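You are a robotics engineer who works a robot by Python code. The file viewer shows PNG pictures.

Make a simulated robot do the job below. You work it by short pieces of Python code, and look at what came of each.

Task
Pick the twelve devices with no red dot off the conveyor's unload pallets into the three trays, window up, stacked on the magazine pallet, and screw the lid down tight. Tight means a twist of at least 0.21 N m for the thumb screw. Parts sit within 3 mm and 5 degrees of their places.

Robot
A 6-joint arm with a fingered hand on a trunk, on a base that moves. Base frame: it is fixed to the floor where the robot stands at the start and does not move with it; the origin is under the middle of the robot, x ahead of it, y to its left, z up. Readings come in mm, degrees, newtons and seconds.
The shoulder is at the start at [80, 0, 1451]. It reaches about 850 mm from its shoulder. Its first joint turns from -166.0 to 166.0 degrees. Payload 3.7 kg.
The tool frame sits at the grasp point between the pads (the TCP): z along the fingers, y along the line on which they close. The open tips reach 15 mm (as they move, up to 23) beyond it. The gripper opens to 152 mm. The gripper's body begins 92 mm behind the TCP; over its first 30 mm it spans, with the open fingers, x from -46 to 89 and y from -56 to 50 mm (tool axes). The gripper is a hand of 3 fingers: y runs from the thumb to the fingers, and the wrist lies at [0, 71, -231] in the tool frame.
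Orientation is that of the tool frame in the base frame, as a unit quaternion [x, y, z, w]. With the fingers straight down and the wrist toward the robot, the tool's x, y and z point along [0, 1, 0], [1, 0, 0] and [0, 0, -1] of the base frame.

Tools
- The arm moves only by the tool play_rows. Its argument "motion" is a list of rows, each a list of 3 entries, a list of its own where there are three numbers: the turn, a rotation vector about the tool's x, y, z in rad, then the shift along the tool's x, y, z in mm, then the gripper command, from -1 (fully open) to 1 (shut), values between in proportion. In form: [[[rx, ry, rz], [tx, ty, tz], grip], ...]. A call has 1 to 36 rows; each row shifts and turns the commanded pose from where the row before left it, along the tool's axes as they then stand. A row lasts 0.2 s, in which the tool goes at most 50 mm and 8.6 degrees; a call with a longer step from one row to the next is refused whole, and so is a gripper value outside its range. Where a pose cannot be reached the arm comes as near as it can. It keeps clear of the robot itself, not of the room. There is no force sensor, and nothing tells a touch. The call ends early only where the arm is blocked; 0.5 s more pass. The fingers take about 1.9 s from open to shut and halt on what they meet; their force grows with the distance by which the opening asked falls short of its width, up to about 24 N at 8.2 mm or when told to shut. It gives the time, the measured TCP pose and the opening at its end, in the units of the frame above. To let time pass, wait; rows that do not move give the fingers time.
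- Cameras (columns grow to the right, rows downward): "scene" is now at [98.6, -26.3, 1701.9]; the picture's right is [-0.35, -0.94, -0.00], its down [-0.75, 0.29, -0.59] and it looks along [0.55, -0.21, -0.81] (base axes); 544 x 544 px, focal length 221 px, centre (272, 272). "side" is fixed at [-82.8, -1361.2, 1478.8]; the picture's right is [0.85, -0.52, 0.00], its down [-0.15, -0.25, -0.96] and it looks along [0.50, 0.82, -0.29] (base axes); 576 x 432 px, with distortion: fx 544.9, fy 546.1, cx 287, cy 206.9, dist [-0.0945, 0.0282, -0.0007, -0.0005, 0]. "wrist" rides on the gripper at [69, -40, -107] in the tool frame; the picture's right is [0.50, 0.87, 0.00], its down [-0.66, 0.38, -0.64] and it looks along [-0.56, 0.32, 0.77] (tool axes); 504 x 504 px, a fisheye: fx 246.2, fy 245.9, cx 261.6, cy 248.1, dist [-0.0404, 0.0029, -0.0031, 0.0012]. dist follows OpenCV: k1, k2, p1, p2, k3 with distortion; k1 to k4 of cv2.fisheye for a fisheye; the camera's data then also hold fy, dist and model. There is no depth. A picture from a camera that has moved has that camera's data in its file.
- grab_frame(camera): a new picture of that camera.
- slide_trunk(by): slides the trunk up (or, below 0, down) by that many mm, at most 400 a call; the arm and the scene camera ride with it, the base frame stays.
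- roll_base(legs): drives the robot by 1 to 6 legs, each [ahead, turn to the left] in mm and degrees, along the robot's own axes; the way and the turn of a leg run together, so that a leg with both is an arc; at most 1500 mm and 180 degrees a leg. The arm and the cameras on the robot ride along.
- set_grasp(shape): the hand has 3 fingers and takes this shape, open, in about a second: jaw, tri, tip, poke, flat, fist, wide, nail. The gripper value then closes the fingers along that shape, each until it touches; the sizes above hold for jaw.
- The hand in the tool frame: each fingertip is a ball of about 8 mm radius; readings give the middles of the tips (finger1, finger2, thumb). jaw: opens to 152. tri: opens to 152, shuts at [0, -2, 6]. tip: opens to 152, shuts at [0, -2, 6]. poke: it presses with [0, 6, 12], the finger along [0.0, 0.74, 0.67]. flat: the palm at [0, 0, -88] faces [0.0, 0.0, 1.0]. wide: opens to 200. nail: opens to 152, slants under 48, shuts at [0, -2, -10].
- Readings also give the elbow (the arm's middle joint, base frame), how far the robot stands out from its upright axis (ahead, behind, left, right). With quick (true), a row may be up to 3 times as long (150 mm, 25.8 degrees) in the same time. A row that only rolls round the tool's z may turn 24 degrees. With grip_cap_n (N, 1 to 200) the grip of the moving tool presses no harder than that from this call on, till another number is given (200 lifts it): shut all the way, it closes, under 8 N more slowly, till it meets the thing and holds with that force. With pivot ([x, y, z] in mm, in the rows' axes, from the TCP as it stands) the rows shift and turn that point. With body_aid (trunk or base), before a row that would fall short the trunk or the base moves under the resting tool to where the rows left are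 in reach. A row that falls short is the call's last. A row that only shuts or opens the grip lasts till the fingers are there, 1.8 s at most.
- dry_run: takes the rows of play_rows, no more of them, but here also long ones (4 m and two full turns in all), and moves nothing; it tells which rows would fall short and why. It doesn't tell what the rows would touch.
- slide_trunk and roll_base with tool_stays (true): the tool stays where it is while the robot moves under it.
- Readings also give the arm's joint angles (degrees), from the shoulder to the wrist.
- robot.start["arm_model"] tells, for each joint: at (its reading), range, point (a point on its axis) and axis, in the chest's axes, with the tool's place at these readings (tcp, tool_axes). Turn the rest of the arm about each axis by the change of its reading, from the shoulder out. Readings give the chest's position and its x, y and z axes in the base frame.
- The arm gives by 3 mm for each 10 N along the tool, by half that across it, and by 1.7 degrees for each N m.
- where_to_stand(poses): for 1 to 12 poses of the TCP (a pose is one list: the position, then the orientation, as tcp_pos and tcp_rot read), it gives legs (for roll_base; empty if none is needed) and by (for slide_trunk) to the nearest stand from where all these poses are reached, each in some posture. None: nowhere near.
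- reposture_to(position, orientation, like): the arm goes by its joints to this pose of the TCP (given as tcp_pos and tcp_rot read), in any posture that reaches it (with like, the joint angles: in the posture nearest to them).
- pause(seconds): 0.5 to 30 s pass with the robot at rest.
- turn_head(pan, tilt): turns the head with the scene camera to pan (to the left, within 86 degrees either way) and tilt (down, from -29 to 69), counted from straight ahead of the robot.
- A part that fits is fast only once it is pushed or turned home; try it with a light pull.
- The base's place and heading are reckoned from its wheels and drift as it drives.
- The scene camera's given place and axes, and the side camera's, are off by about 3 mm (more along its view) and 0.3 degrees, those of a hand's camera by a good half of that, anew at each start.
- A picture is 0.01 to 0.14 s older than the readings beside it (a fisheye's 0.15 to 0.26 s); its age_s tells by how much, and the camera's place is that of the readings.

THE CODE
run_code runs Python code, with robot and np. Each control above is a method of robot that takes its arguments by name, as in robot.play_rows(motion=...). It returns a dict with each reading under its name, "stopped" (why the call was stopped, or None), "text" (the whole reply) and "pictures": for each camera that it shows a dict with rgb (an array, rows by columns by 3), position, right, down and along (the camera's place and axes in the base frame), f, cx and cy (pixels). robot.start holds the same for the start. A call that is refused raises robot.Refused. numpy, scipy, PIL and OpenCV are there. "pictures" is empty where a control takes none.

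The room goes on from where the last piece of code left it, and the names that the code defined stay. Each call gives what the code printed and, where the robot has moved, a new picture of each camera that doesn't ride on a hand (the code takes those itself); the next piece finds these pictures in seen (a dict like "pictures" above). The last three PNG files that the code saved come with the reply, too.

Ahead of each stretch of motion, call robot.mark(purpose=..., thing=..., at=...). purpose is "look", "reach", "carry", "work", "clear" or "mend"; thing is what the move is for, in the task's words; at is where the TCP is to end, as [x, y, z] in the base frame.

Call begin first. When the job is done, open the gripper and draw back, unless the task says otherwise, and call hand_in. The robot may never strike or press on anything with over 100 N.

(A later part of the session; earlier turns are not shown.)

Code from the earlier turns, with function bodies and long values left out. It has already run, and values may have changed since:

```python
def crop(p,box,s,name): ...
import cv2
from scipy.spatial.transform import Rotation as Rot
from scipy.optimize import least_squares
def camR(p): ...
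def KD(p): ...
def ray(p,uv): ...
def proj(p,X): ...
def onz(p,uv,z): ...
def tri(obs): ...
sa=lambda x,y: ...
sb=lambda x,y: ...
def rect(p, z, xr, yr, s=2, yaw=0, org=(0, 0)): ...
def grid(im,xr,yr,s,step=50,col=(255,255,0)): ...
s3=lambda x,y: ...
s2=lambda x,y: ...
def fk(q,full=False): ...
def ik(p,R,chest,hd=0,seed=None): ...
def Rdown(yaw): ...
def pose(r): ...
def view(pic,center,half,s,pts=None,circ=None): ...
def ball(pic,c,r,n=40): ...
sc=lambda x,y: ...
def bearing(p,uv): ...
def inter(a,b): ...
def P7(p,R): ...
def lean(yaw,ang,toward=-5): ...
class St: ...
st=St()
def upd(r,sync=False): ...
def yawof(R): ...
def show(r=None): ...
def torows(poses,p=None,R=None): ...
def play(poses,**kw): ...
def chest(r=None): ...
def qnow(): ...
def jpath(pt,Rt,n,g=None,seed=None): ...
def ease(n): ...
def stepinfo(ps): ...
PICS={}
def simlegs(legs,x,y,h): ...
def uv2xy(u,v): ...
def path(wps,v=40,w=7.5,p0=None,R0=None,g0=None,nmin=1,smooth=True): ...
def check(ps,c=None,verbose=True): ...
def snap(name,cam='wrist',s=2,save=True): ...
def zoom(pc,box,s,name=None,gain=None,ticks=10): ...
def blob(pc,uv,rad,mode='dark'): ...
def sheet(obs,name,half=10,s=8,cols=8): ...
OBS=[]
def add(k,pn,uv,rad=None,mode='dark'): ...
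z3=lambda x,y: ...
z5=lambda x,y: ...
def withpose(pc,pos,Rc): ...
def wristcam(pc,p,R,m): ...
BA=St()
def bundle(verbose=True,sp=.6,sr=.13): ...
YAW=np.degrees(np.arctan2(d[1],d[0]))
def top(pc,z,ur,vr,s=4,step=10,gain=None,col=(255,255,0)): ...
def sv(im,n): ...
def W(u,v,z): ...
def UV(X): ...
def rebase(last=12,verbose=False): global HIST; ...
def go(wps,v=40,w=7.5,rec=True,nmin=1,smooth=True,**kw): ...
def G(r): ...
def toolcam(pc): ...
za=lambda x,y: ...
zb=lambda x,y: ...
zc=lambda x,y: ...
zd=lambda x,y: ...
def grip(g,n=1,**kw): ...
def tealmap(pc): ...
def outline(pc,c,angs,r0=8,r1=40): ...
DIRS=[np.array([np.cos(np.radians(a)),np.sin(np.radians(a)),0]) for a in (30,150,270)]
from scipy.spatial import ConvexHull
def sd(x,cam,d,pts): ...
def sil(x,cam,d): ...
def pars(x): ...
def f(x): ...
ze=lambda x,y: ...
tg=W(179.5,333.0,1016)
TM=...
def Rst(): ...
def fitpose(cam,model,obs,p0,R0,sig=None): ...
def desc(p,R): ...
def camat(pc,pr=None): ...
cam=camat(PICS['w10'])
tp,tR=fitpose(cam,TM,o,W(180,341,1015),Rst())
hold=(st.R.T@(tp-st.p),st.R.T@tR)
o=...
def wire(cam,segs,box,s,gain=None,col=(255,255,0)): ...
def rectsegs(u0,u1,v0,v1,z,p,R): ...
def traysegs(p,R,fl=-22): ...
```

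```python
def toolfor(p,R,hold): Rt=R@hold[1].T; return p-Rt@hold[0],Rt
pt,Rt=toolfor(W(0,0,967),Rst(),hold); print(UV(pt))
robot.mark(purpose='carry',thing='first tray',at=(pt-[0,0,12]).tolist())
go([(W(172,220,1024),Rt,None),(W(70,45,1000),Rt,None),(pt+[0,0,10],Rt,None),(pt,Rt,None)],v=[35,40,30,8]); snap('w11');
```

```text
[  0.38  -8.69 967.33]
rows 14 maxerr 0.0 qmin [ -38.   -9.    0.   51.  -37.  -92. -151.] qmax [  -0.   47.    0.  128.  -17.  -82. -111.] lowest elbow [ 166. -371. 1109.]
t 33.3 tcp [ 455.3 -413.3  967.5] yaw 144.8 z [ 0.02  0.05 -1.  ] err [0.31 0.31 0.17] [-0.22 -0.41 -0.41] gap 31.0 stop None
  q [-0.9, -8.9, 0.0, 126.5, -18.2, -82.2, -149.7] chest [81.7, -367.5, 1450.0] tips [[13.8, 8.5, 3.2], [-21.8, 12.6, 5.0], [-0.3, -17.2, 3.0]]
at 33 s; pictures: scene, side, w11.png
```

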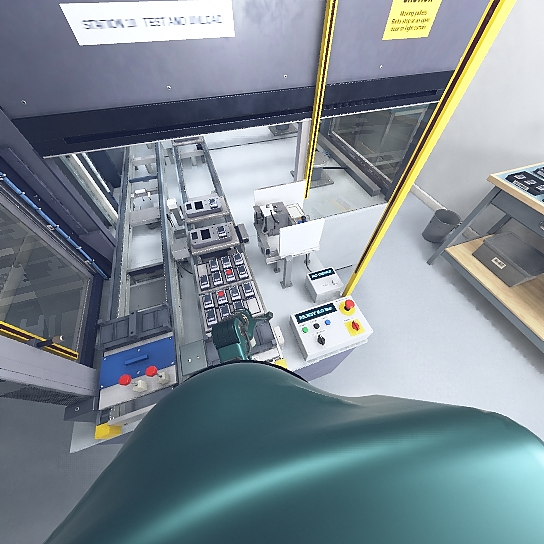

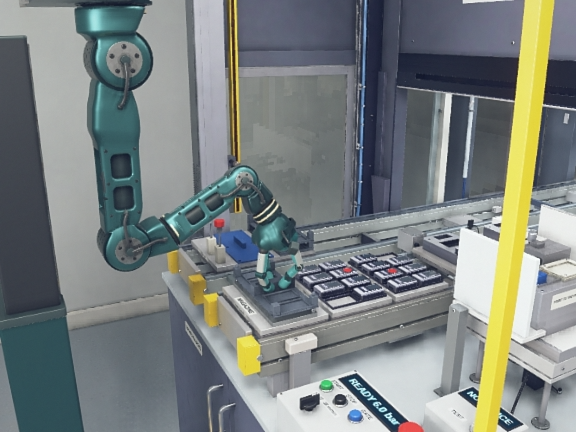

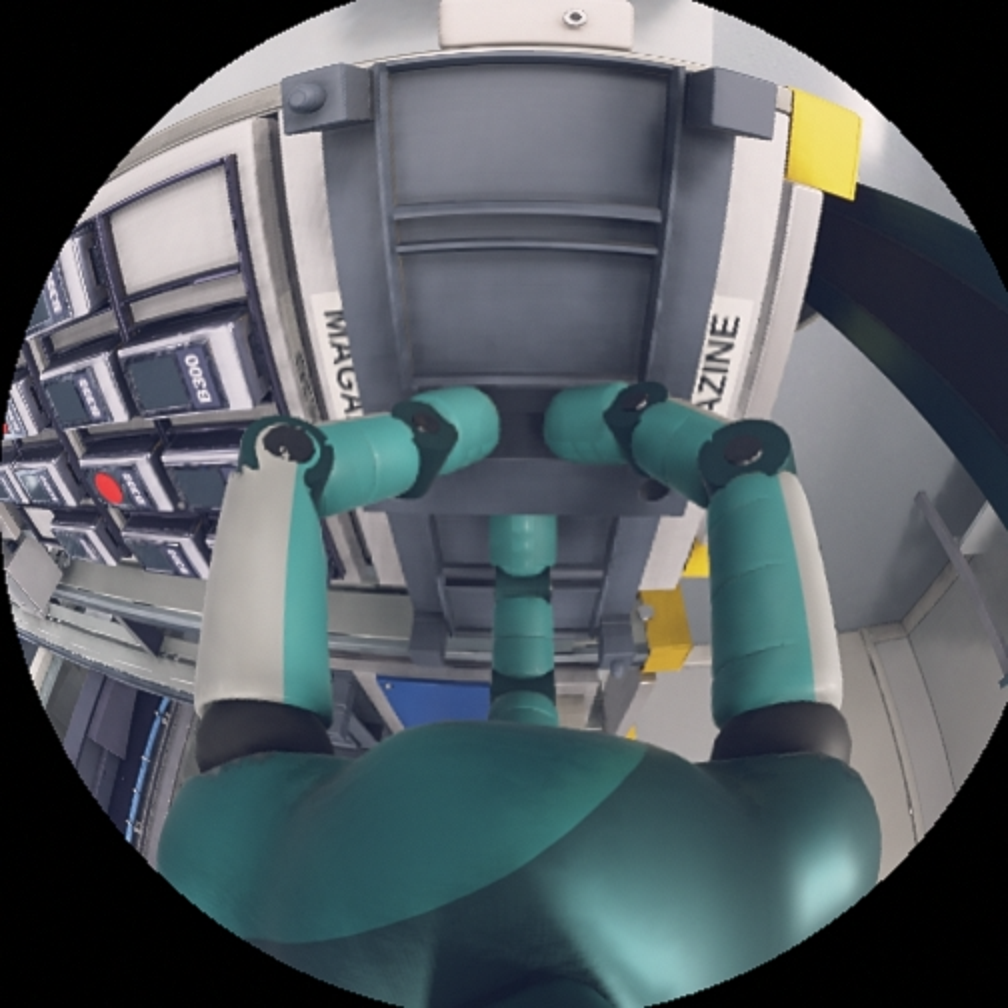

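```python
def patch(cam,X,h,s=4):
    im=rect(cam,X[2],(-h,h),(-h,h),s,YAW,X[:2]).astype(np.float32); return im
def match(ref,cam,X,h=7,srch=5,s=4,blur=1.2):
    a=cv2.GaussianBlur(patch(ref,X,h,s),(0,0),blur).mean(2); b=cv2.GaussianBlur(patch(cam,X,h+srch,s),(0,0),blur).mean(2)
    m=cv2.matchTemplate(b,a,cv2.TM_CCOEFF_NORMED); i,j=np.unravel_index(m.argmax(),m.shape)
    if not(0<i<m.shape[0]-1 and 0<j<m.shape[1]-1): return None,0,None
    di=.5*(m[i-1,j]-m[i+1,j])/(m[i-1,j]-2*m[i,j]+m[i+1,j]); dj=.5*(m[i,j-1]-m[i,j+1])/(m[i,j-1]-2*m[i,j]+m[i,j+1])
    d=np.array([srch-(i+di)/s,srch-(j+dj)/s,0]); return proj(cam,X+Rst()@d)[0],m[i,j],d[:2]
# landmarks (u,v,z) with their reference picture
LM={'labFR':((65,-35,921),'w4'),'labFR2':((65,-22,921),'w4'),'labNR':((-62,-38,921),'w4'),'nestNR':((96,-102,923),'w4'),'nestNL':((96,-65,923),'w4'),'nestFR':((163,-102,923),'w4'),'palNR':((84,-112,921),'w4'),'d13':((120,-27,937.5),'w4'),'d23':((194,-27,937.5),'w5'),'d22':((194,27,937.5),'w5'),'d24':((194,-81,937.5),'w4'),'d12':((120,27,937.5),'w4'),'d11':((120,81,937.5),'w5'),'d21':((194,81,937.5),'w5'),'labFL':((66,30,921),'w4')}
def visible(cam,X,h=7):
    uv=proj(cam,[X+Rst()@np.array([a*h,b*h,0]) for a in(-1,0,1) for b in(-1,0,1)])
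    if np.any(np.hypot(uv[:,0]-261.6,uv[:,1]-248.1)>255) or uv.min()<1 or uv.max()>502: return False
    return True
def autoadd(n,cam,keys=None,thr=.8):
    for k,(x,ref) in LM.items():
        if keys and k not in keys: continue
        X=BA.X.get(k,W(*x))
        if not any(o[0]==k and o[1]==ref for o in OBS): add(k,ref,proj(BA.cam[ref],X)[0])
        if n==ref or not visible(cam,X): continue
        uv0=[o[2] for o in OBS if o[0]==k and o[1]==ref][0]; X=onz(BA.cam[ref],uv0,X[2])[0]
        uv,sc_,d=match(BA.cam[ref],cam,X)
        if sc_>thr: add(k,n,uv); print(n,k,round(float(sc_),2),d,end=' | ')
    print()
cam=camat(PICS['w11'],pose(PICS['w11']['r']))
for n in ['w3','w4','w5']: autoadd(n,BA.cam[n])
autoadd('w11',cam)
add('SB','w4',s2(686,75),3,'dark');add('SB','w11',s2(574,17),4,'dark');add('R1','w11',s2(108,488),12,'red')
sheet([o for o in OBS if o[1]=='w11' or o[0]=='SB'],'b.png')
zoom(PICS['w11'],(130,10,400,350),4,'a.png',(20,220));
```

```text
w3 labFR 0.83 [-0.73 -0.81] | w3 nestNR 0.93 [-1.55 -1.86] | w3 nestNL 0.97 [-1.15 -1.17] | w3 nestFR 0.8 [-1.02 -1.22] | w3 d13 0.9 [-0.4  0. ] | w3 d23 0.86 [0.06 0.52] | w3 d22 0.85 [0.24 0.46] | w3 d12 0.91 [-0.5  -0.81] | w3 d11 0.86 [0.6  0.44] | 
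w4 d22 0.94 [0.59 0.91] | w4 d11 0.85 [0.51 0.92] | w4 d21 0.92 [0.54 0.68] | 
w5 labFR2 0.98 [0.21 1.44] | w5 labFL 0.93 [0.22 1.46] | 
w11 nestNR 0.9 [-3.82 -0.46] | w11 nestNL 0.91 [-2.85 -0.08] | w11 d13 0.98 [0.93 0.41] | w11 d23 0.93 [2.73 1.21] | w11 d22 0.93 [2.85 1.81] | w11 d21 0.92 [2.95 2.43] |
at 33 s; pictures: b.png, a.png
```

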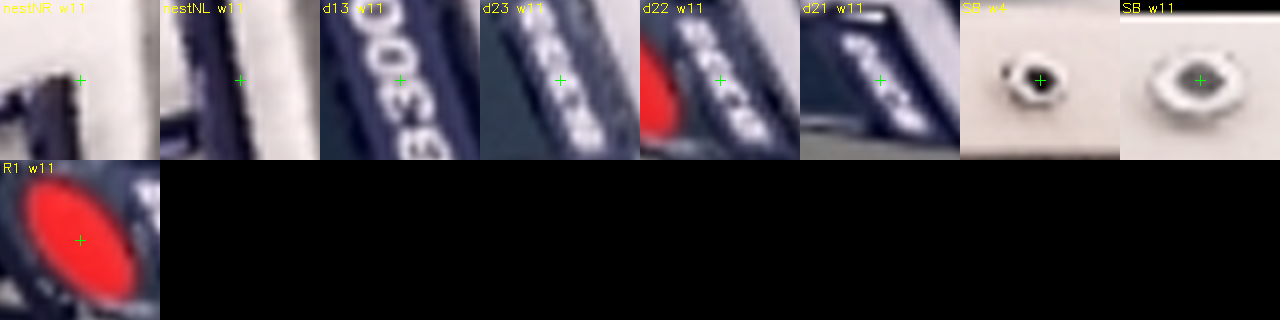

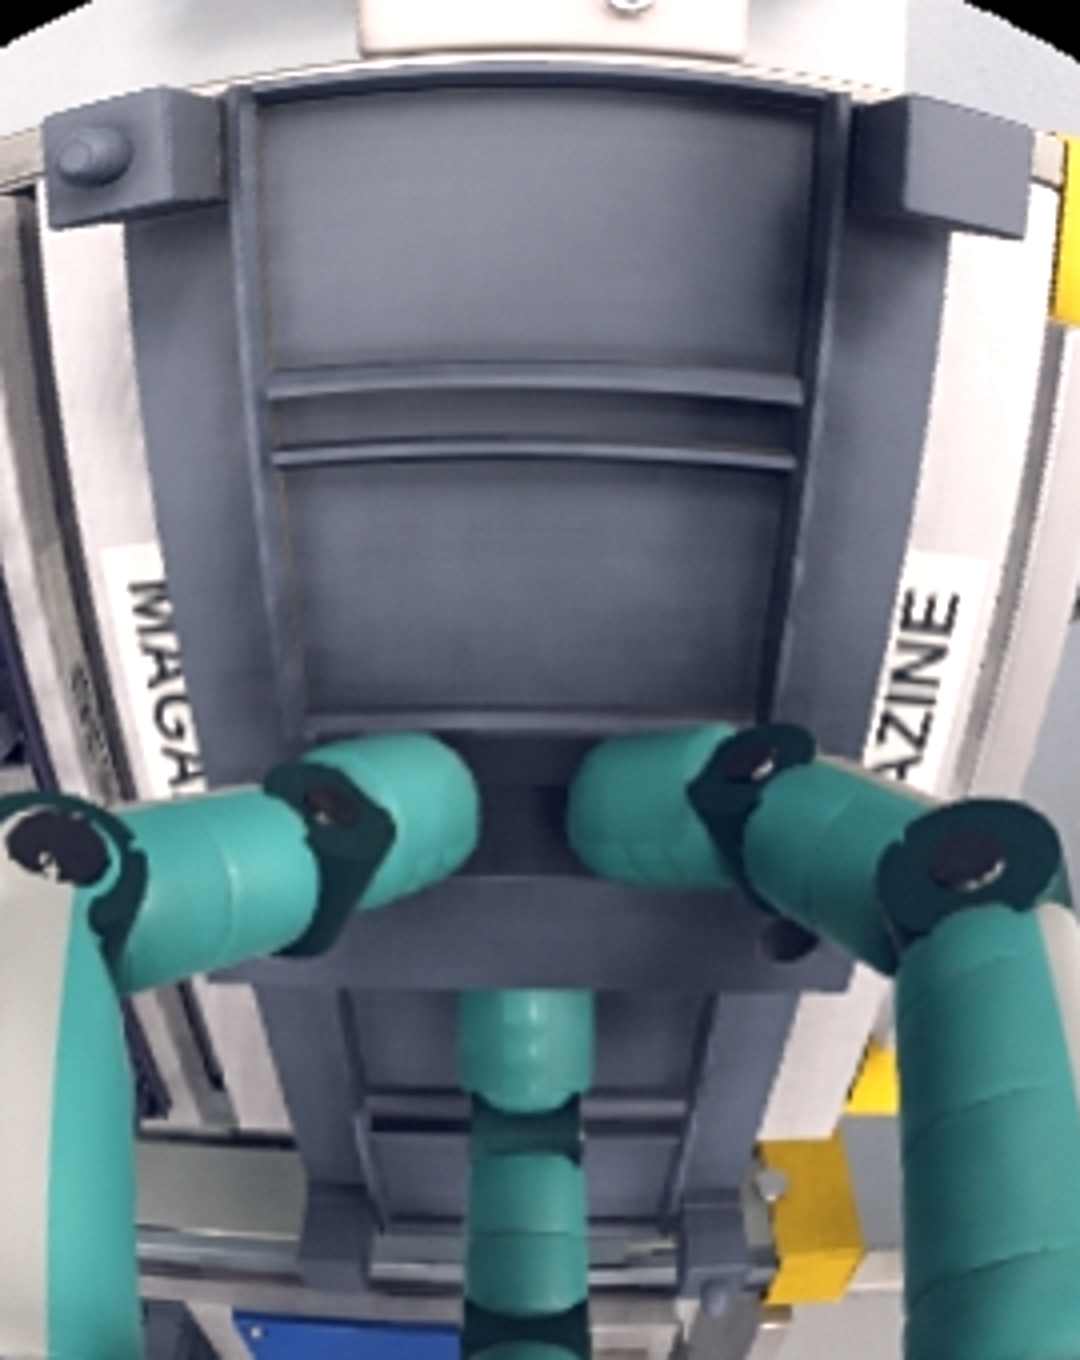

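```python
for k in ['nestNR','nestNL','nestFR','palNR']: LM.pop(k)
OBS[:]=[o for o in OBS if o[0] not in ('nestNR','nestNL','nestFR','palNR')]
# the tray's own points stay only for the pictures in which it stood still
OBS[:]=[o for o in OBS if not(o[1]=='w8b' and (o[0] in TM or o[0][:3] in('rim','pin')))]
def corner(pc,uv,w=3):
    g=pc['rgb'].astype(np.float32).mean(2); c=cv2.cornerSubPix(g,np.array([[uv]],np.float32),(w,w),(-1,-1),(3,40,1e-3)); return c[0,0]
add('labcF','w11',ze(101,548));add('labcF','w4',(90+1110/6-.42,50+549/6-.42))
add('labcN','w11',ze(992,558));add('labcN','w4',s2(836,257))
add('magcNR','w11',ze(1059,185));add('magcNR','w4',s2(828,127))
add('LFR','w11',ze(257,1333))
sheet([o for o in OBS if o[0] in('labcF','labcN','magcNR')],'b.png')
bundle()
o={k:ze(*v) for k,v in dict(pNRa=(909,94),pNRb=(1034,127),pNRc=(1026,239),pNRd=(904,205),pFRa=(43,118),pFRb=(166,86),pFRc=(173,199),pFRd=(49,227),barNL=(848,990),barFL=(207,982),TN=(787,939),pFLa=(303,1287),pFLb=(363,1289),pFLd=(299,1255)).items()}
cam=BA.cam['w11']; tp,tR=fitpose(cam,TM,o,W(0,0,967),Rst()); print(desc(tp,tR))
for k in ['HN','HF','labcF','labcN','SB','R1','d13']: print(k,UV(BA.X[k]))
for s in(1,-1): print('hole',UV(tp+tR@np.array([44*s,-108.3*s,-26])))
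```

```text
mount [-0.02 -0.37  0.02 -0.03  0.08 -0.04] sd [1.43 1.47 1.56 0.15 0.12 0.1 ]
D6 [-17.68  -9.14  -0.26   0.09   0.08  -0.32] rms 0.16 []
S6 [-1.96 -0.1  -0.21 -0.02  0.22  0.04] rms 0.07 []
w11 [ 0.09  0.26 -1.04  0.02 -0.01 -0.  ] rms 0.09 []
w3 [ 0.03  0.14  0.16 -0.08 -0.02  0.08] rms 0.21 [('LF', [-0.8, -0.1])]
w4 [ 0.16  0.19  0.77  0.08  0.03 -0.23] rms 0.16 []
w5 [-0.22 -0.9  -0.09 -0.03  0.06  0.17] rms 0.18 [('LFR', [-0.3, -0.7])]
w6 [-0.18  0.15 -0.37 -0.09  0.01 -0.05] rms 0.20 []
w7 [ 0.74  0.02  0.46  0.02  0.06 -0.  ] rms 0.16 []
w8b [-0.47 -0.02  0.01  0.06 -0.08  0.04] rms 0.25 [('LNR', [-0.6, -0.1])]
B1 [ 477.32 -254.66  906.63] [1.52 1.55 1.78]
B2 [ 479.59 -225.52  906.28] [1.53 1.54 1.77]
HF [ 492.45 -408.72  928.62] [1.5  1.5  1.71]
HN [ 416.29 -401.91  928.45] [1.49 1.46 1.75]
LF [581.2  -74.73 924.66] [1.58 1.58 1.91]
LFL [596.93  33.26 923.78] [1.66 2.21 2.33]
LFR [ 576.08 -182.3   924.29] [1.55 1.5  1.76]
LN [504.95 -66.91 924.16] [1.57 1.54 1.88]
LNR [ 488.83 -174.03  924.74] [1.54 1.48 1.8 ]
R1 [ 672.7  -397.55  937.85] [1.71 1.61 1.75]
R2 [ 762.31 -460.66  938.19] [2.42 1.96 2.33]
S1hole [ 446.84 -147.22  965.43] [1.66 1.47 1.87]
SB [ 427.33 -545.78  893.83] [1.56 1.49 2.62]
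TF [702.53 -85.48 997.8 ] [1.6  1.72 1.97]
TN [626.36 -77.55 996.94] [1.57 1.95 2.33]
barFL [715.21 -76.36 998.4 ] [1.84 2.31 2.75]
barNL [615.88 -66.74 997.65] [1.6  2.05 2.37]
d11 [ 581.77 -335.45  938.38] [1.56 1.58 1.79]
d12 [ 577.49 -387.18  934.4 ] [1.95 2.9  3.95]
d13 [ 571.72 -442.86  937.63] [1.62 1.6  1.81]
d21 [ 655.15 -342.04  938.07] [1.67 1.63 1.78]
d22 [ 650.32 -395.53  938.14] [1.67 1.59 1.73]
d23 [ 645.48 -449.04  938.09] [1.68 1.58 1.72]
labFL [ 523.1  -379.79  918.66] [1.53 1.53 1.82]
labFR [ 516.19 -445.17  918.74] [1.53 1.7  2.6 ]
labFR2 [ 517.38 -432.07  918.71] [1.53 1.51 1.81]
labcF [ 525.33 -456.91  917.66] [1.56 1.58 1.98]
labcN [ 368.16 -439.02  906.53] [2.44 2.04 4.05]
magcNR [ 355.43 -514.05  901.02] [2.66 1.48 4.2 ]
pFRa [ 704.75 -201.46  997.51] [1.62 1.55 2.02]
pFRb [ 691.24 -200.2   996.26] [1.58 1.54 2.01]
pFRc [ 691.87 -185.44  997.17] [1.58 1.54 2.02]
pFRd [ 706.12 -187.    997.62] [1.62 1.55 2.03]
pNRa [ 617.52 -192.71  999.61] [1.53 1.49 1.93]
pNRb [ 603.33 -192.11  997.72] [1.55 1.48 1.96]
pNRc [ 605.  -177.9  999.2] [1.54 1.48 1.95]
pNRd [ 618.29 -178.63  997.39] [1.54 1.49 1.97]
pinFR [ 699.07 -193.9  1003.83] [1.6  1.54 1.98]
rimA [ 690.54 -158.33  977.33] [1.59 1.57 2.19]
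rimB [ 624.4  -152.72  976.77] [1.54 1.53 2.12]
rimC [ 690.98 -149.26  978.42] [1.6  1.58 2.21]
rimD [ 626.2  -143.75  980.96] [1.54 1.55 2.11]
fit rms px 0.69 sd [0.1  0.07 0.12 0.08 0.19 0.05]
uvz [  0.61   0.52 965.51] rot(u,v,z) [-1.39 -0.28 -0.73]
HN [-39.21  -0.5  928.45]
HF [ 37.25  -0.46 928.62]
labcF [ 74.31 -45.52 917.66]
labcN [-83.83 -41.77 906.53]
SB [ -15.34 -142.81  893.83]
R1 [215.77  26.79 937.85]
d13 [119.26 -27.37 937.63]
hole [  43.33 -108.93  942.37]
hole [-41.88 108.71 936.66]
at 33 s; pictures: b.png
```

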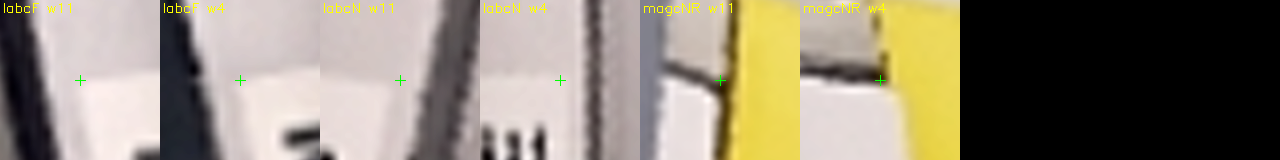

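```python
OBS[:]=[o for o in OBS if o[0]!='magcNR' and not(o[0]=='d12')]
def same(X,ks,s=.4): 
    z=np.array([X[k][2] for k in ks if k in X]); return (z-z.mean())/s
BA.extra=lambda X:np.r_[same(X,['labcF','labcN','labFL','labFR','labFR2']),same(X,['HN','HF']),same(X,['LF','LN','LFL','LFR','LNR']),same(X,['R1','R2','d11','d13','d21','d22','d23']),same(X,[k for k in TM if k in X],.7)]
bundle(False)
for k in ['labcN','labcF','HN','HF']: print(k,UV(BA.X[k]),[ (o[1],(proj(BA.cam[o[1]],BA.X[k])[0]-o[2]).round(1)) for o in OBS if o[0]==k])
ORG=(BA.X['HF']+BA.X['HN'])[:2]/2; d=BA.X['HF']-BA.X['HN']; print(ORG,np.degrees(np.arctan2(d[1],d[0])))
cam=BA.cam['w11']; tp,tR=fitpose(cam,TM,o,W(0,0,967),Rst()); print(desc(tp,tR)); print(cam['tool'][0]-st.p,np.degrees(Rot.from_matrix(cam['tool'][1]@st.R.T).as_rotvec()))
hold=(st.R.T@(tp-st.p),st.R.T@tR)
pt,Rt=toolfor(W(0,0,964),Rst(),hold); print(UV(pt),UV(st.p))
```

```text
mount [ 0.27 -0.7   0.05 -0.04  0.07 -0.02] sd [1.42 1.48 1.56 0.13 0.1  0.1 ]
labcN [-77.26 -45.72 918.27] [('w11', array([-0.4,  0.2])), ('w4', array([ 0.9, -0.5]))]
labcF [ 74.26 -46.15 918.44] [('w11', array([-0. , -0.1])), ('w4', array([0. , 0.1]))]
HN [-39.22  -0.84 928.45] [('w4', array([-0.1,  0.1])), ('w5', array([-0. , -0.1])), ('S6', array([0.1, 0. ])), ('D6', array([-0.3, -0.1]))]
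HF [ 37.23  -0.81 928.53] [('w5', array([0.1, 0. ])), ('w3', array([-0.1, -0.1])), ('S6', array([-0.1,  0.1])), ('D6', array([0.2, 0. ]))]
[ 454.33 -405.65] -5.11587486485913
fit rms px 0.69 sd [0.1  0.07 0.12 0.08 0.19 0.05]
uvz [  2.     0.94 965.46] rot(u,v,z) [-1.4  -0.25 -0.69]
[ 0.65  0.53 -0.89] [-0.21 -0.39 -0.37]
[ -0.52  -8.86 965.65] [  1.37  -7.87 967.33]
at 33 s; pictures: none, as the robot has not moved
```

```python
pt,Rt=toolfor(W(0,0,964.5),Rst(),hold)
robot.mark(purpose='carry',thing='first tray',at=(pt-[0,0,10]).tolist())
ps=[(pt+[0,0,.5],Rt,st.g),(pt,Rt,st.g)]+[(pt-[0,0,d],Rt,st.g) for d in (2,4.5,7,9,10.5)]
play(ps); show(); snap('w12');
zoom(PICS['w12'],(130,10,400,350),4,'a.png',(20,220));
zoom(seen['side'],(215,255,345,345),9,'b.png');
```

```text
t 35.0 tcp [ 453.7 -413.   957.2] yaw 145.5 z [ 0.02  0.07 -1.  ] err [0.68 1.43 1.55] [-0.1  -0.26 -0.37] gap 31.0 stop None
  q [1.0, -9.6, 0.0, 124.9, -15.5, -79.7, -150.8] chest [82.0, -367.3, 1450.0] tips [[13.8, 8.5, 3.2], [-21.8, 12.6, 5.0], [-0.3, -17.2, 3.0]]
at 35 s; pictures: scene, side, w12.png, a.png, b.png
```

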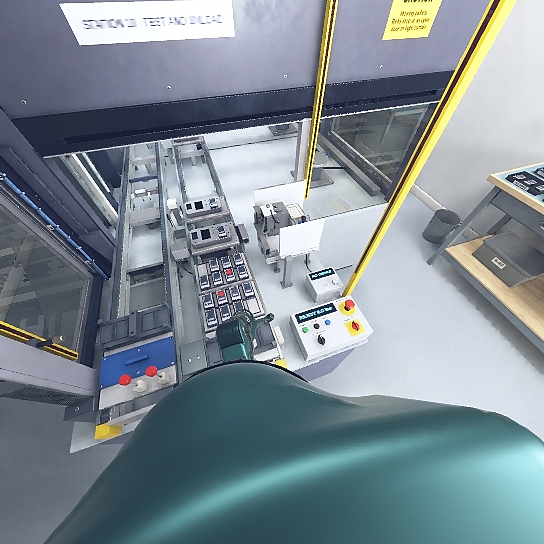

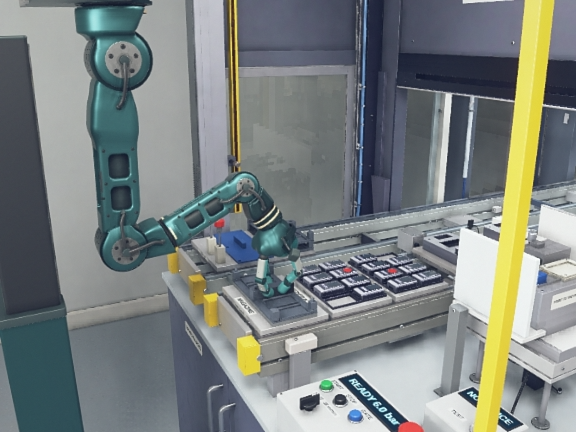

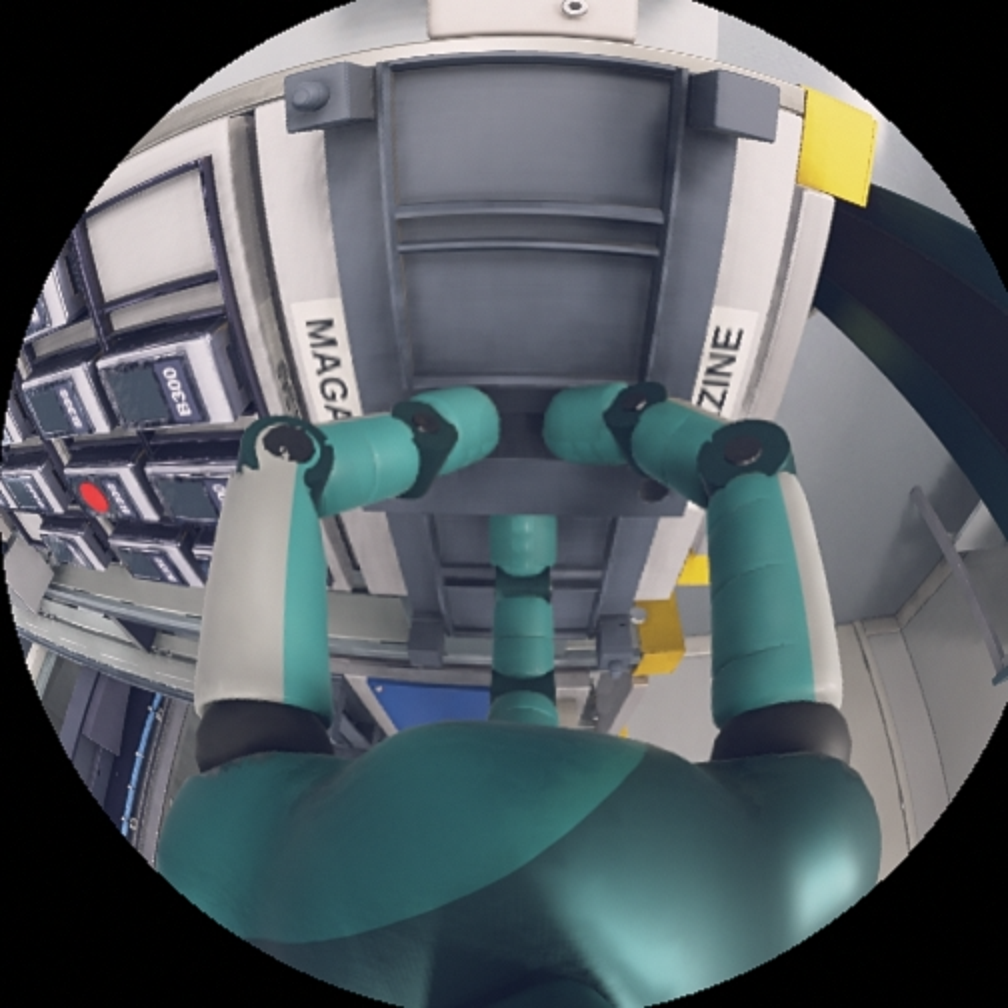

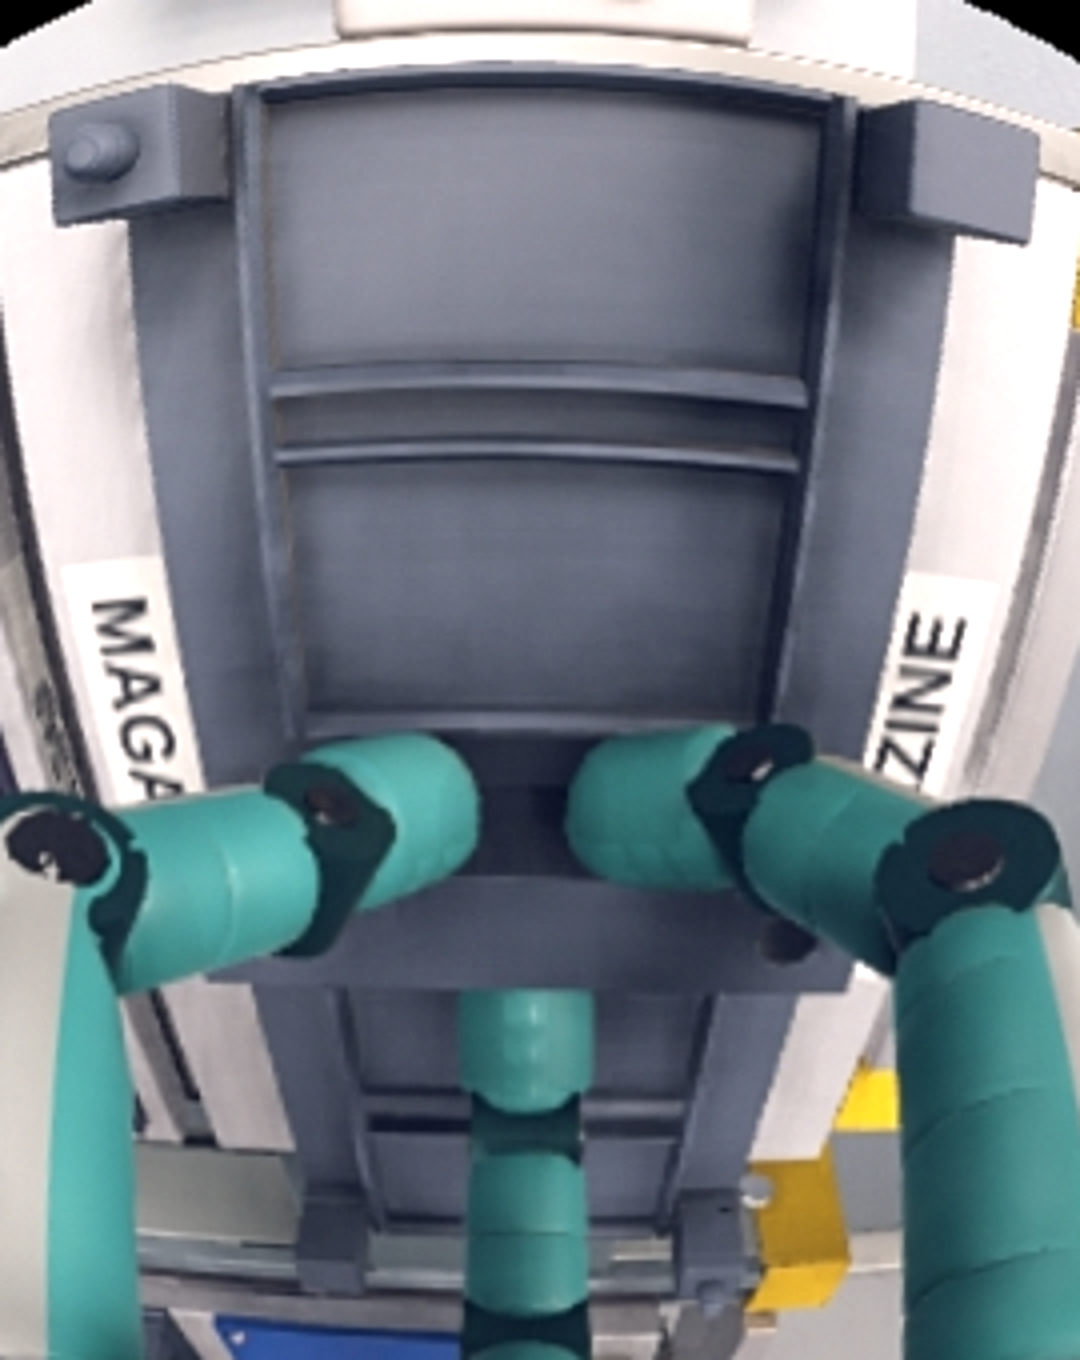

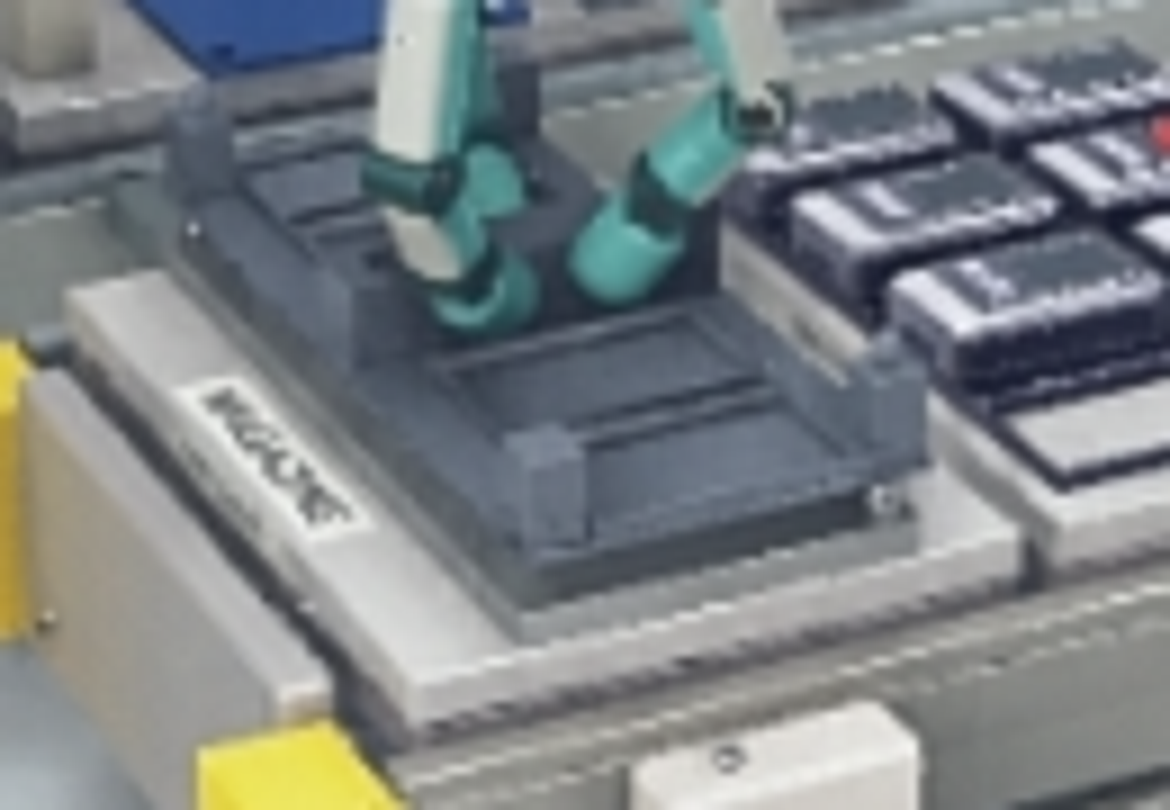

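```python
def localize(n,extra=(),sp=.6,sr=.15,keys=None,thr=.8):
    pc=PICS[n]; p,R=pose(pc['r']); cam=camat(pc,(p,R)); obs=[]
    for k,(x,ref) in LM.items():
        if k not in BA.X or not visible(cam,BA.X[k]) or (keys and k not in keys): continue
        uv,s_,d=match(BA.cam[ref],cam,BA.X[k])
        if s_>thr: obs.append((k,uv))
    for k,rad,mode in extra:
        obs.append((k,blob(pc,proj(cam,BA.X[k])[0],rad,mode)))
    X=np.array([BA.X[k] for k,_ in obs]).reshape(-1,3); U=np.array([u for _,u in obs]).reshape(-1,2)
    mk=lambda x:(p+x[:3],Rot.from_rotvec(np.radians(x[3:])).as_matrix()@R)
    f=lambda x:np.r_[(proj(camat(pc,mk(x)),X)-U).ravel()/.3,x[:3]/sp,x[3:]/sr]
    r=least_squares(f,np.zeros(6),loss='soft_l1',f_scale=1.5); cam=camat(pc,mk(r.x)); cam['tool']=mk(r.x); BA.cam[n]=cam
    print(n,'loc',r.x,[(k,round(float(np.hypot(*e))*.3,1)) for (k,_),e in zip(obs,r.fun[:-6].reshape(-1,2))],'tool-cmd',cam['tool'][0]-pc['cmd'][0],np.degrees(Rot.from_matrix(cam['tool'][1]@pc['cmd'][1].T).as_rotvec()))
    return cam
cam=localize('w12',[('R1',11,'red'),('SB',4,'dark')])
o={k:ze(*v) for k,v in dict(pNRa=(917,98),pNRb=(1040,133),pNRc=(1030,245),pNRd=(911,209),pFRa=(49,114),pFRb=(173,83),pFRc=(180,195),pFRd=(55,223),barNL=(846,992),barFL=(206,981),TN=(786,941),pFLa=(302,1286),pFLb=(361,1290),pFLd=(297,1255)).items()}
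tp,tR=fitpose(cam,TM,o,W(0,0,960),Rst()); print(desc(tp,tR))
for s in(1,-1): print('hole',UV(tp+tR@np.array([44*s,-108.3*s,-26])))
def side(): q=dict(BA.cam['D6']); q['rgb']=robot.grab_frame(camera='side')['pictures']['side']['rgb']; return q
sd_=side()
S=rectsegs(-52.5,52.5,-114.5,114.5,0,W(0,0,928.5),Rst())+rectsegs(-50.7,50.7,-115.4,115.4,-26,tp,tR)+rectsegs(-50.7,-36.7,-115.4,-101,0,tp,tR)+rectsegs(50.7,36.7,-115.4,-101,0,tp,tR)+rectsegs(-50.7,-36.7,115.4,101,0,tp,tR)
sv(wire(sd_,S,(225,255,325,335),12),'a.png')
```

```text
w12 loc [-0.73 -0.58 -0.3   0.   -0.02  0.1 ] [('labFR', 0.2), ('labFR2', 0.1), ('d13', 0.0), ('d23', 0.1), ('d22', 0.1), ('d21', 0.1), ('R1', 0.1), ('SB', 0.0)] tool-cmd [-0.05  0.84  1.24] [-0.09 -0.28 -0.27]
fit rms px 0.64 sd [0.1  0.08 0.11 0.08 0.19 0.05]
uvz [ -0.77   0.31 956.19] rot(u,v,z) [ 0.12  0.01 -0.29]
hole [  42.67 -108.16  929.95]
hole [-44.22 108.89 930.43]
at 35 s; pictures: a.png
```

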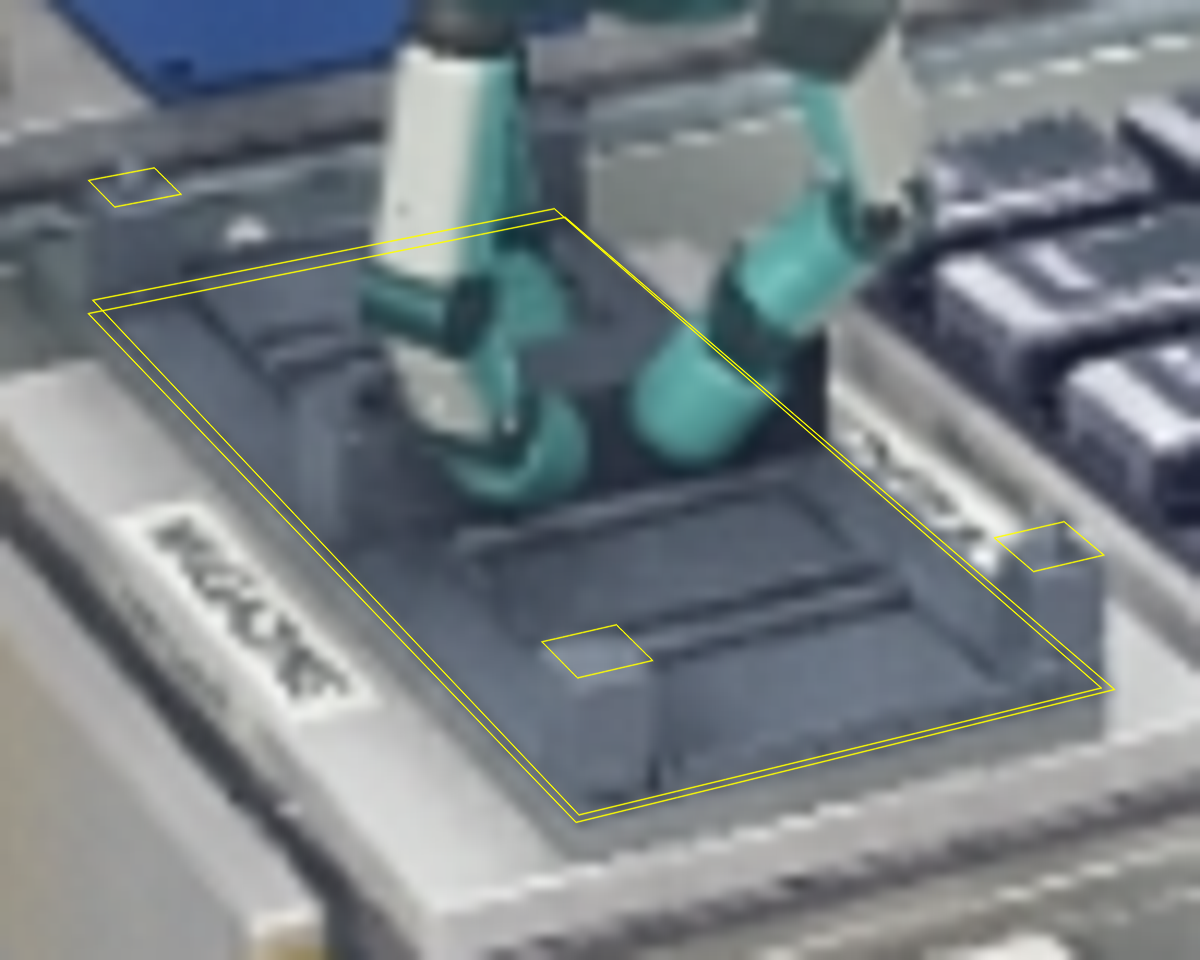

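```python
PICS['D12']=sd_
def capsule(x,d,L=(8,16)):
    rc,zc_,sl,a,b,c=x
    ax=np.cos(sl)*np.array([0,0,1.])-np.sin(sl)*d; t=np.cross([0,0,1.],d); n=np.cross(t,ax); C=rc*d+[0,0,zc_]
    th,ph=np.meshgrid(np.linspace(0,np.pi/2,14),np.linspace(0,2*np.pi,48)); th=th.ravel();ph=ph.ravel()
    Pn=C+np.outer(a*np.sin(th)*np.cos(ph),n)+np.outer(b*np.sin(th)*np.sin(ph),t)+np.outer(c*np.cos(th),ax)
    ring=Pn[th>1.57]; return np.vstack([Pn]+[ring-l*ax for l in L])
def drawf(cam,tool,prm,box,s,gain=None):
    im=zoom(cam,box,s,gain=gain).copy()
    for xx,d in zip(prm,DIRS):
        S=proj(cam,capsule(xx,d,(12,))@tool[1].T+tool[0]); h=ConvexHull(S); cv2.polylines(im,[(((S[h.vertices]+.5-box[:2])*s-.5)*16).astype(np.int32)],True,(255,0,0),1,cv2.LINE_AA,4)
    return im
sh=[10.5,10.8,9.3]
pr45=[[47.6,7,.62]+sh,[47.6,7,.62]+sh,[47.6,7,.3]+sh]; pr17=[[20.5,6,.9]+sh,[27.5,6,.85]+sh,[20.5,6,.55]+sh]
D6c=dict(BA.cam['D6'])
sv(np.hstack([drawf(D6c,BA.cam['w6']['tool'],pr45,(260,170,325,225),10),drawf(sd_,BA.cam['w12']['tool'],pr17,(245,255,310,310),10)]),'a.png')
sv(np.vstack([drawf(BA.cam['w6'],BA.cam['w6']['tool'],pr45,(140,155,385,315),4),drawf(BA.cam['w12'],BA.cam['w12']['tool'],pr17,(140,155,385,315),4)]),'b.png')
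```

```text
at 35 s; pictures: a.png, b.png
```

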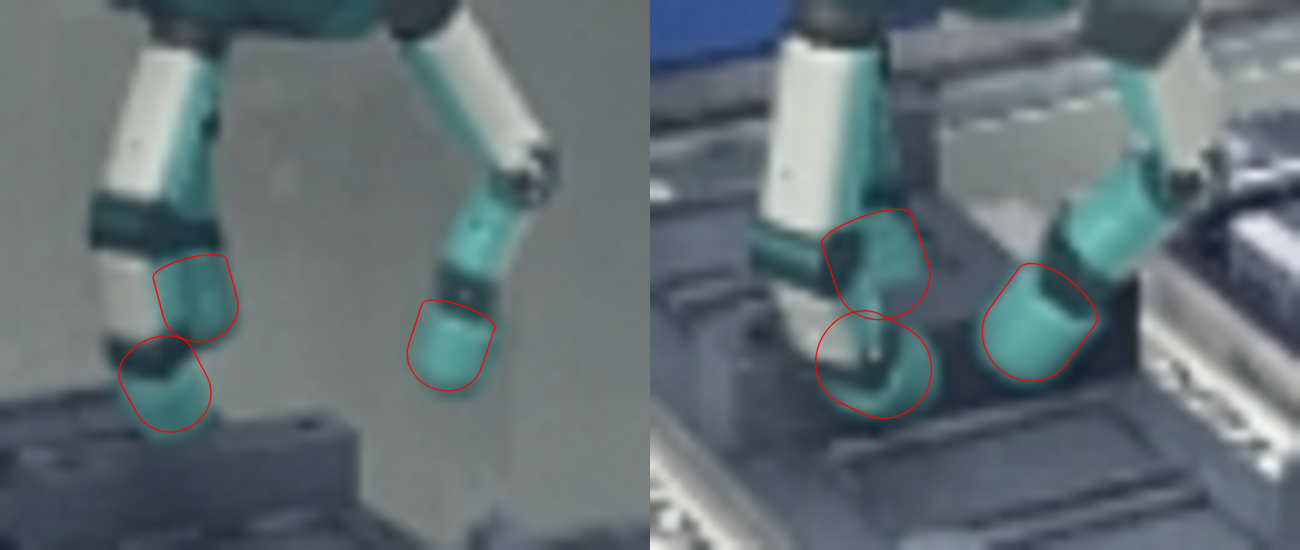

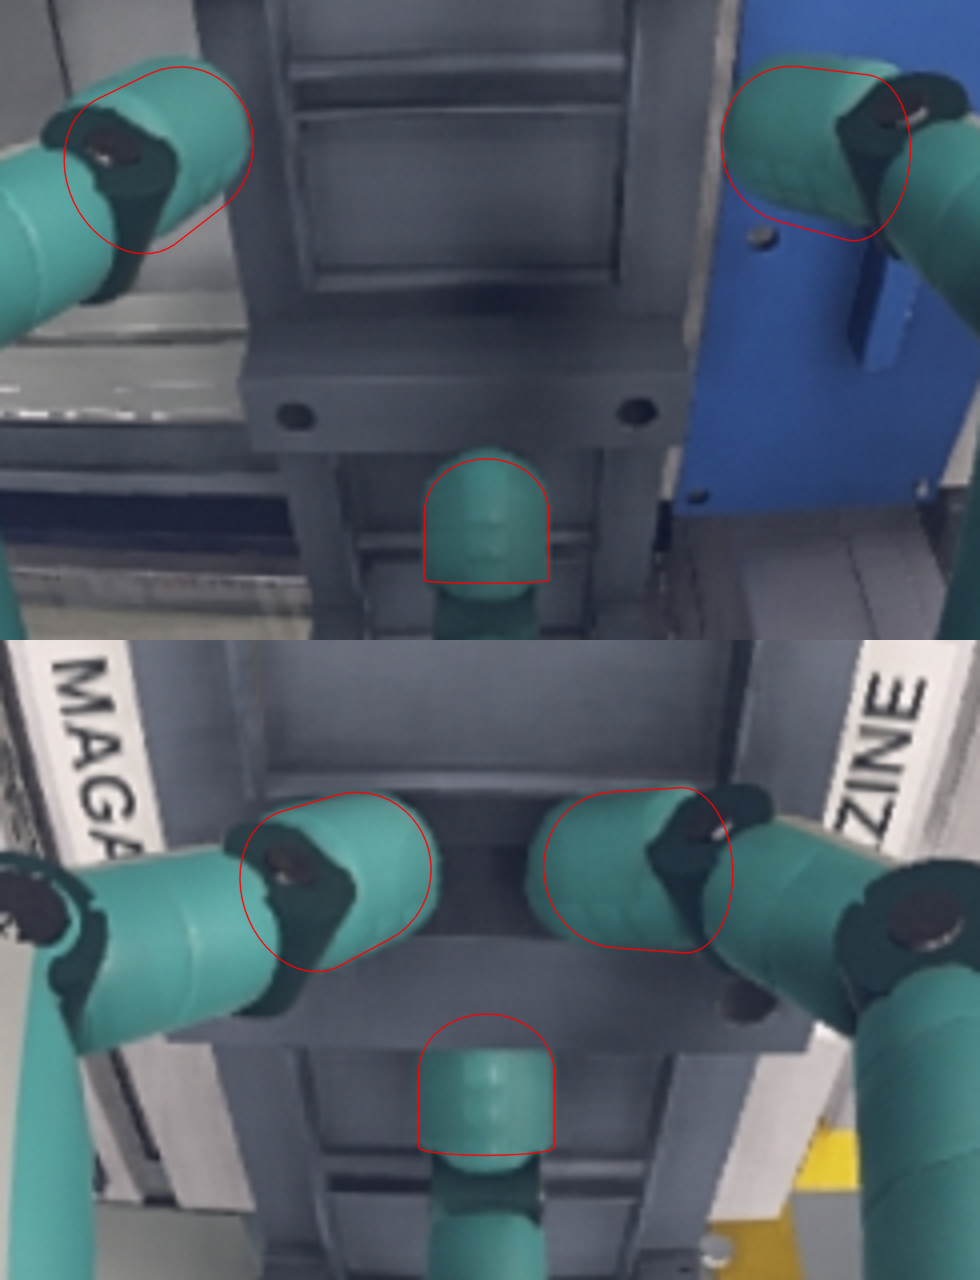

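```python
def persp(cam,X,f=1500,size=(1000,800),gain=None,up=(0,0,1)):
    a=X-cam['position'];a/=np.linalg.norm(a); r_=np.cross(a,up);r_/=np.linalg.norm(r_); d_=np.cross(a,r_)
    v={'position':cam['position'],'right':r_,'down':d_,'along':a,'f':f,'cx':size[0]/2,'cy':size[1]/2}
    U,V=np.meshgrid(np.arange(size[0]),np.arange(size[1])); D=a+((U.ravel()-v['cx'])/f)[:,None]*r_+((V.ravel()-v['cy'])/f)[:,None]*d_
    uv=proj(cam,cam['position']+100*D).astype(np.float32); im=cv2.remap(cam['rgb'],uv[:,0].reshape(U.shape),uv[:,1].reshape(U.shape),cv2.INTER_CUBIC)
    if gain: im=(255*np.clip((im.astype(float)-gain[0])/(gain[1]-gain[0]),0,1)**.7).astype(np.uint8)
    v['rgb']=im; return v
v=persp(BA.cam['w12'],W(135,-45,930),1500,(1200,900),(10,230)); sv(v['rgb'],'a.png'); V12=v
sv(top(BA.cam['w5'],938,(90,245),(-50,110),7,gain=(0,220)),'b.png')
sv(top(BA.cam['w4'],918.6,(80,245),(-120,0),7,gain=(0,220)),'c.png')
```

```text
at 35 s; pictures: a.png, b.png, c.png
```

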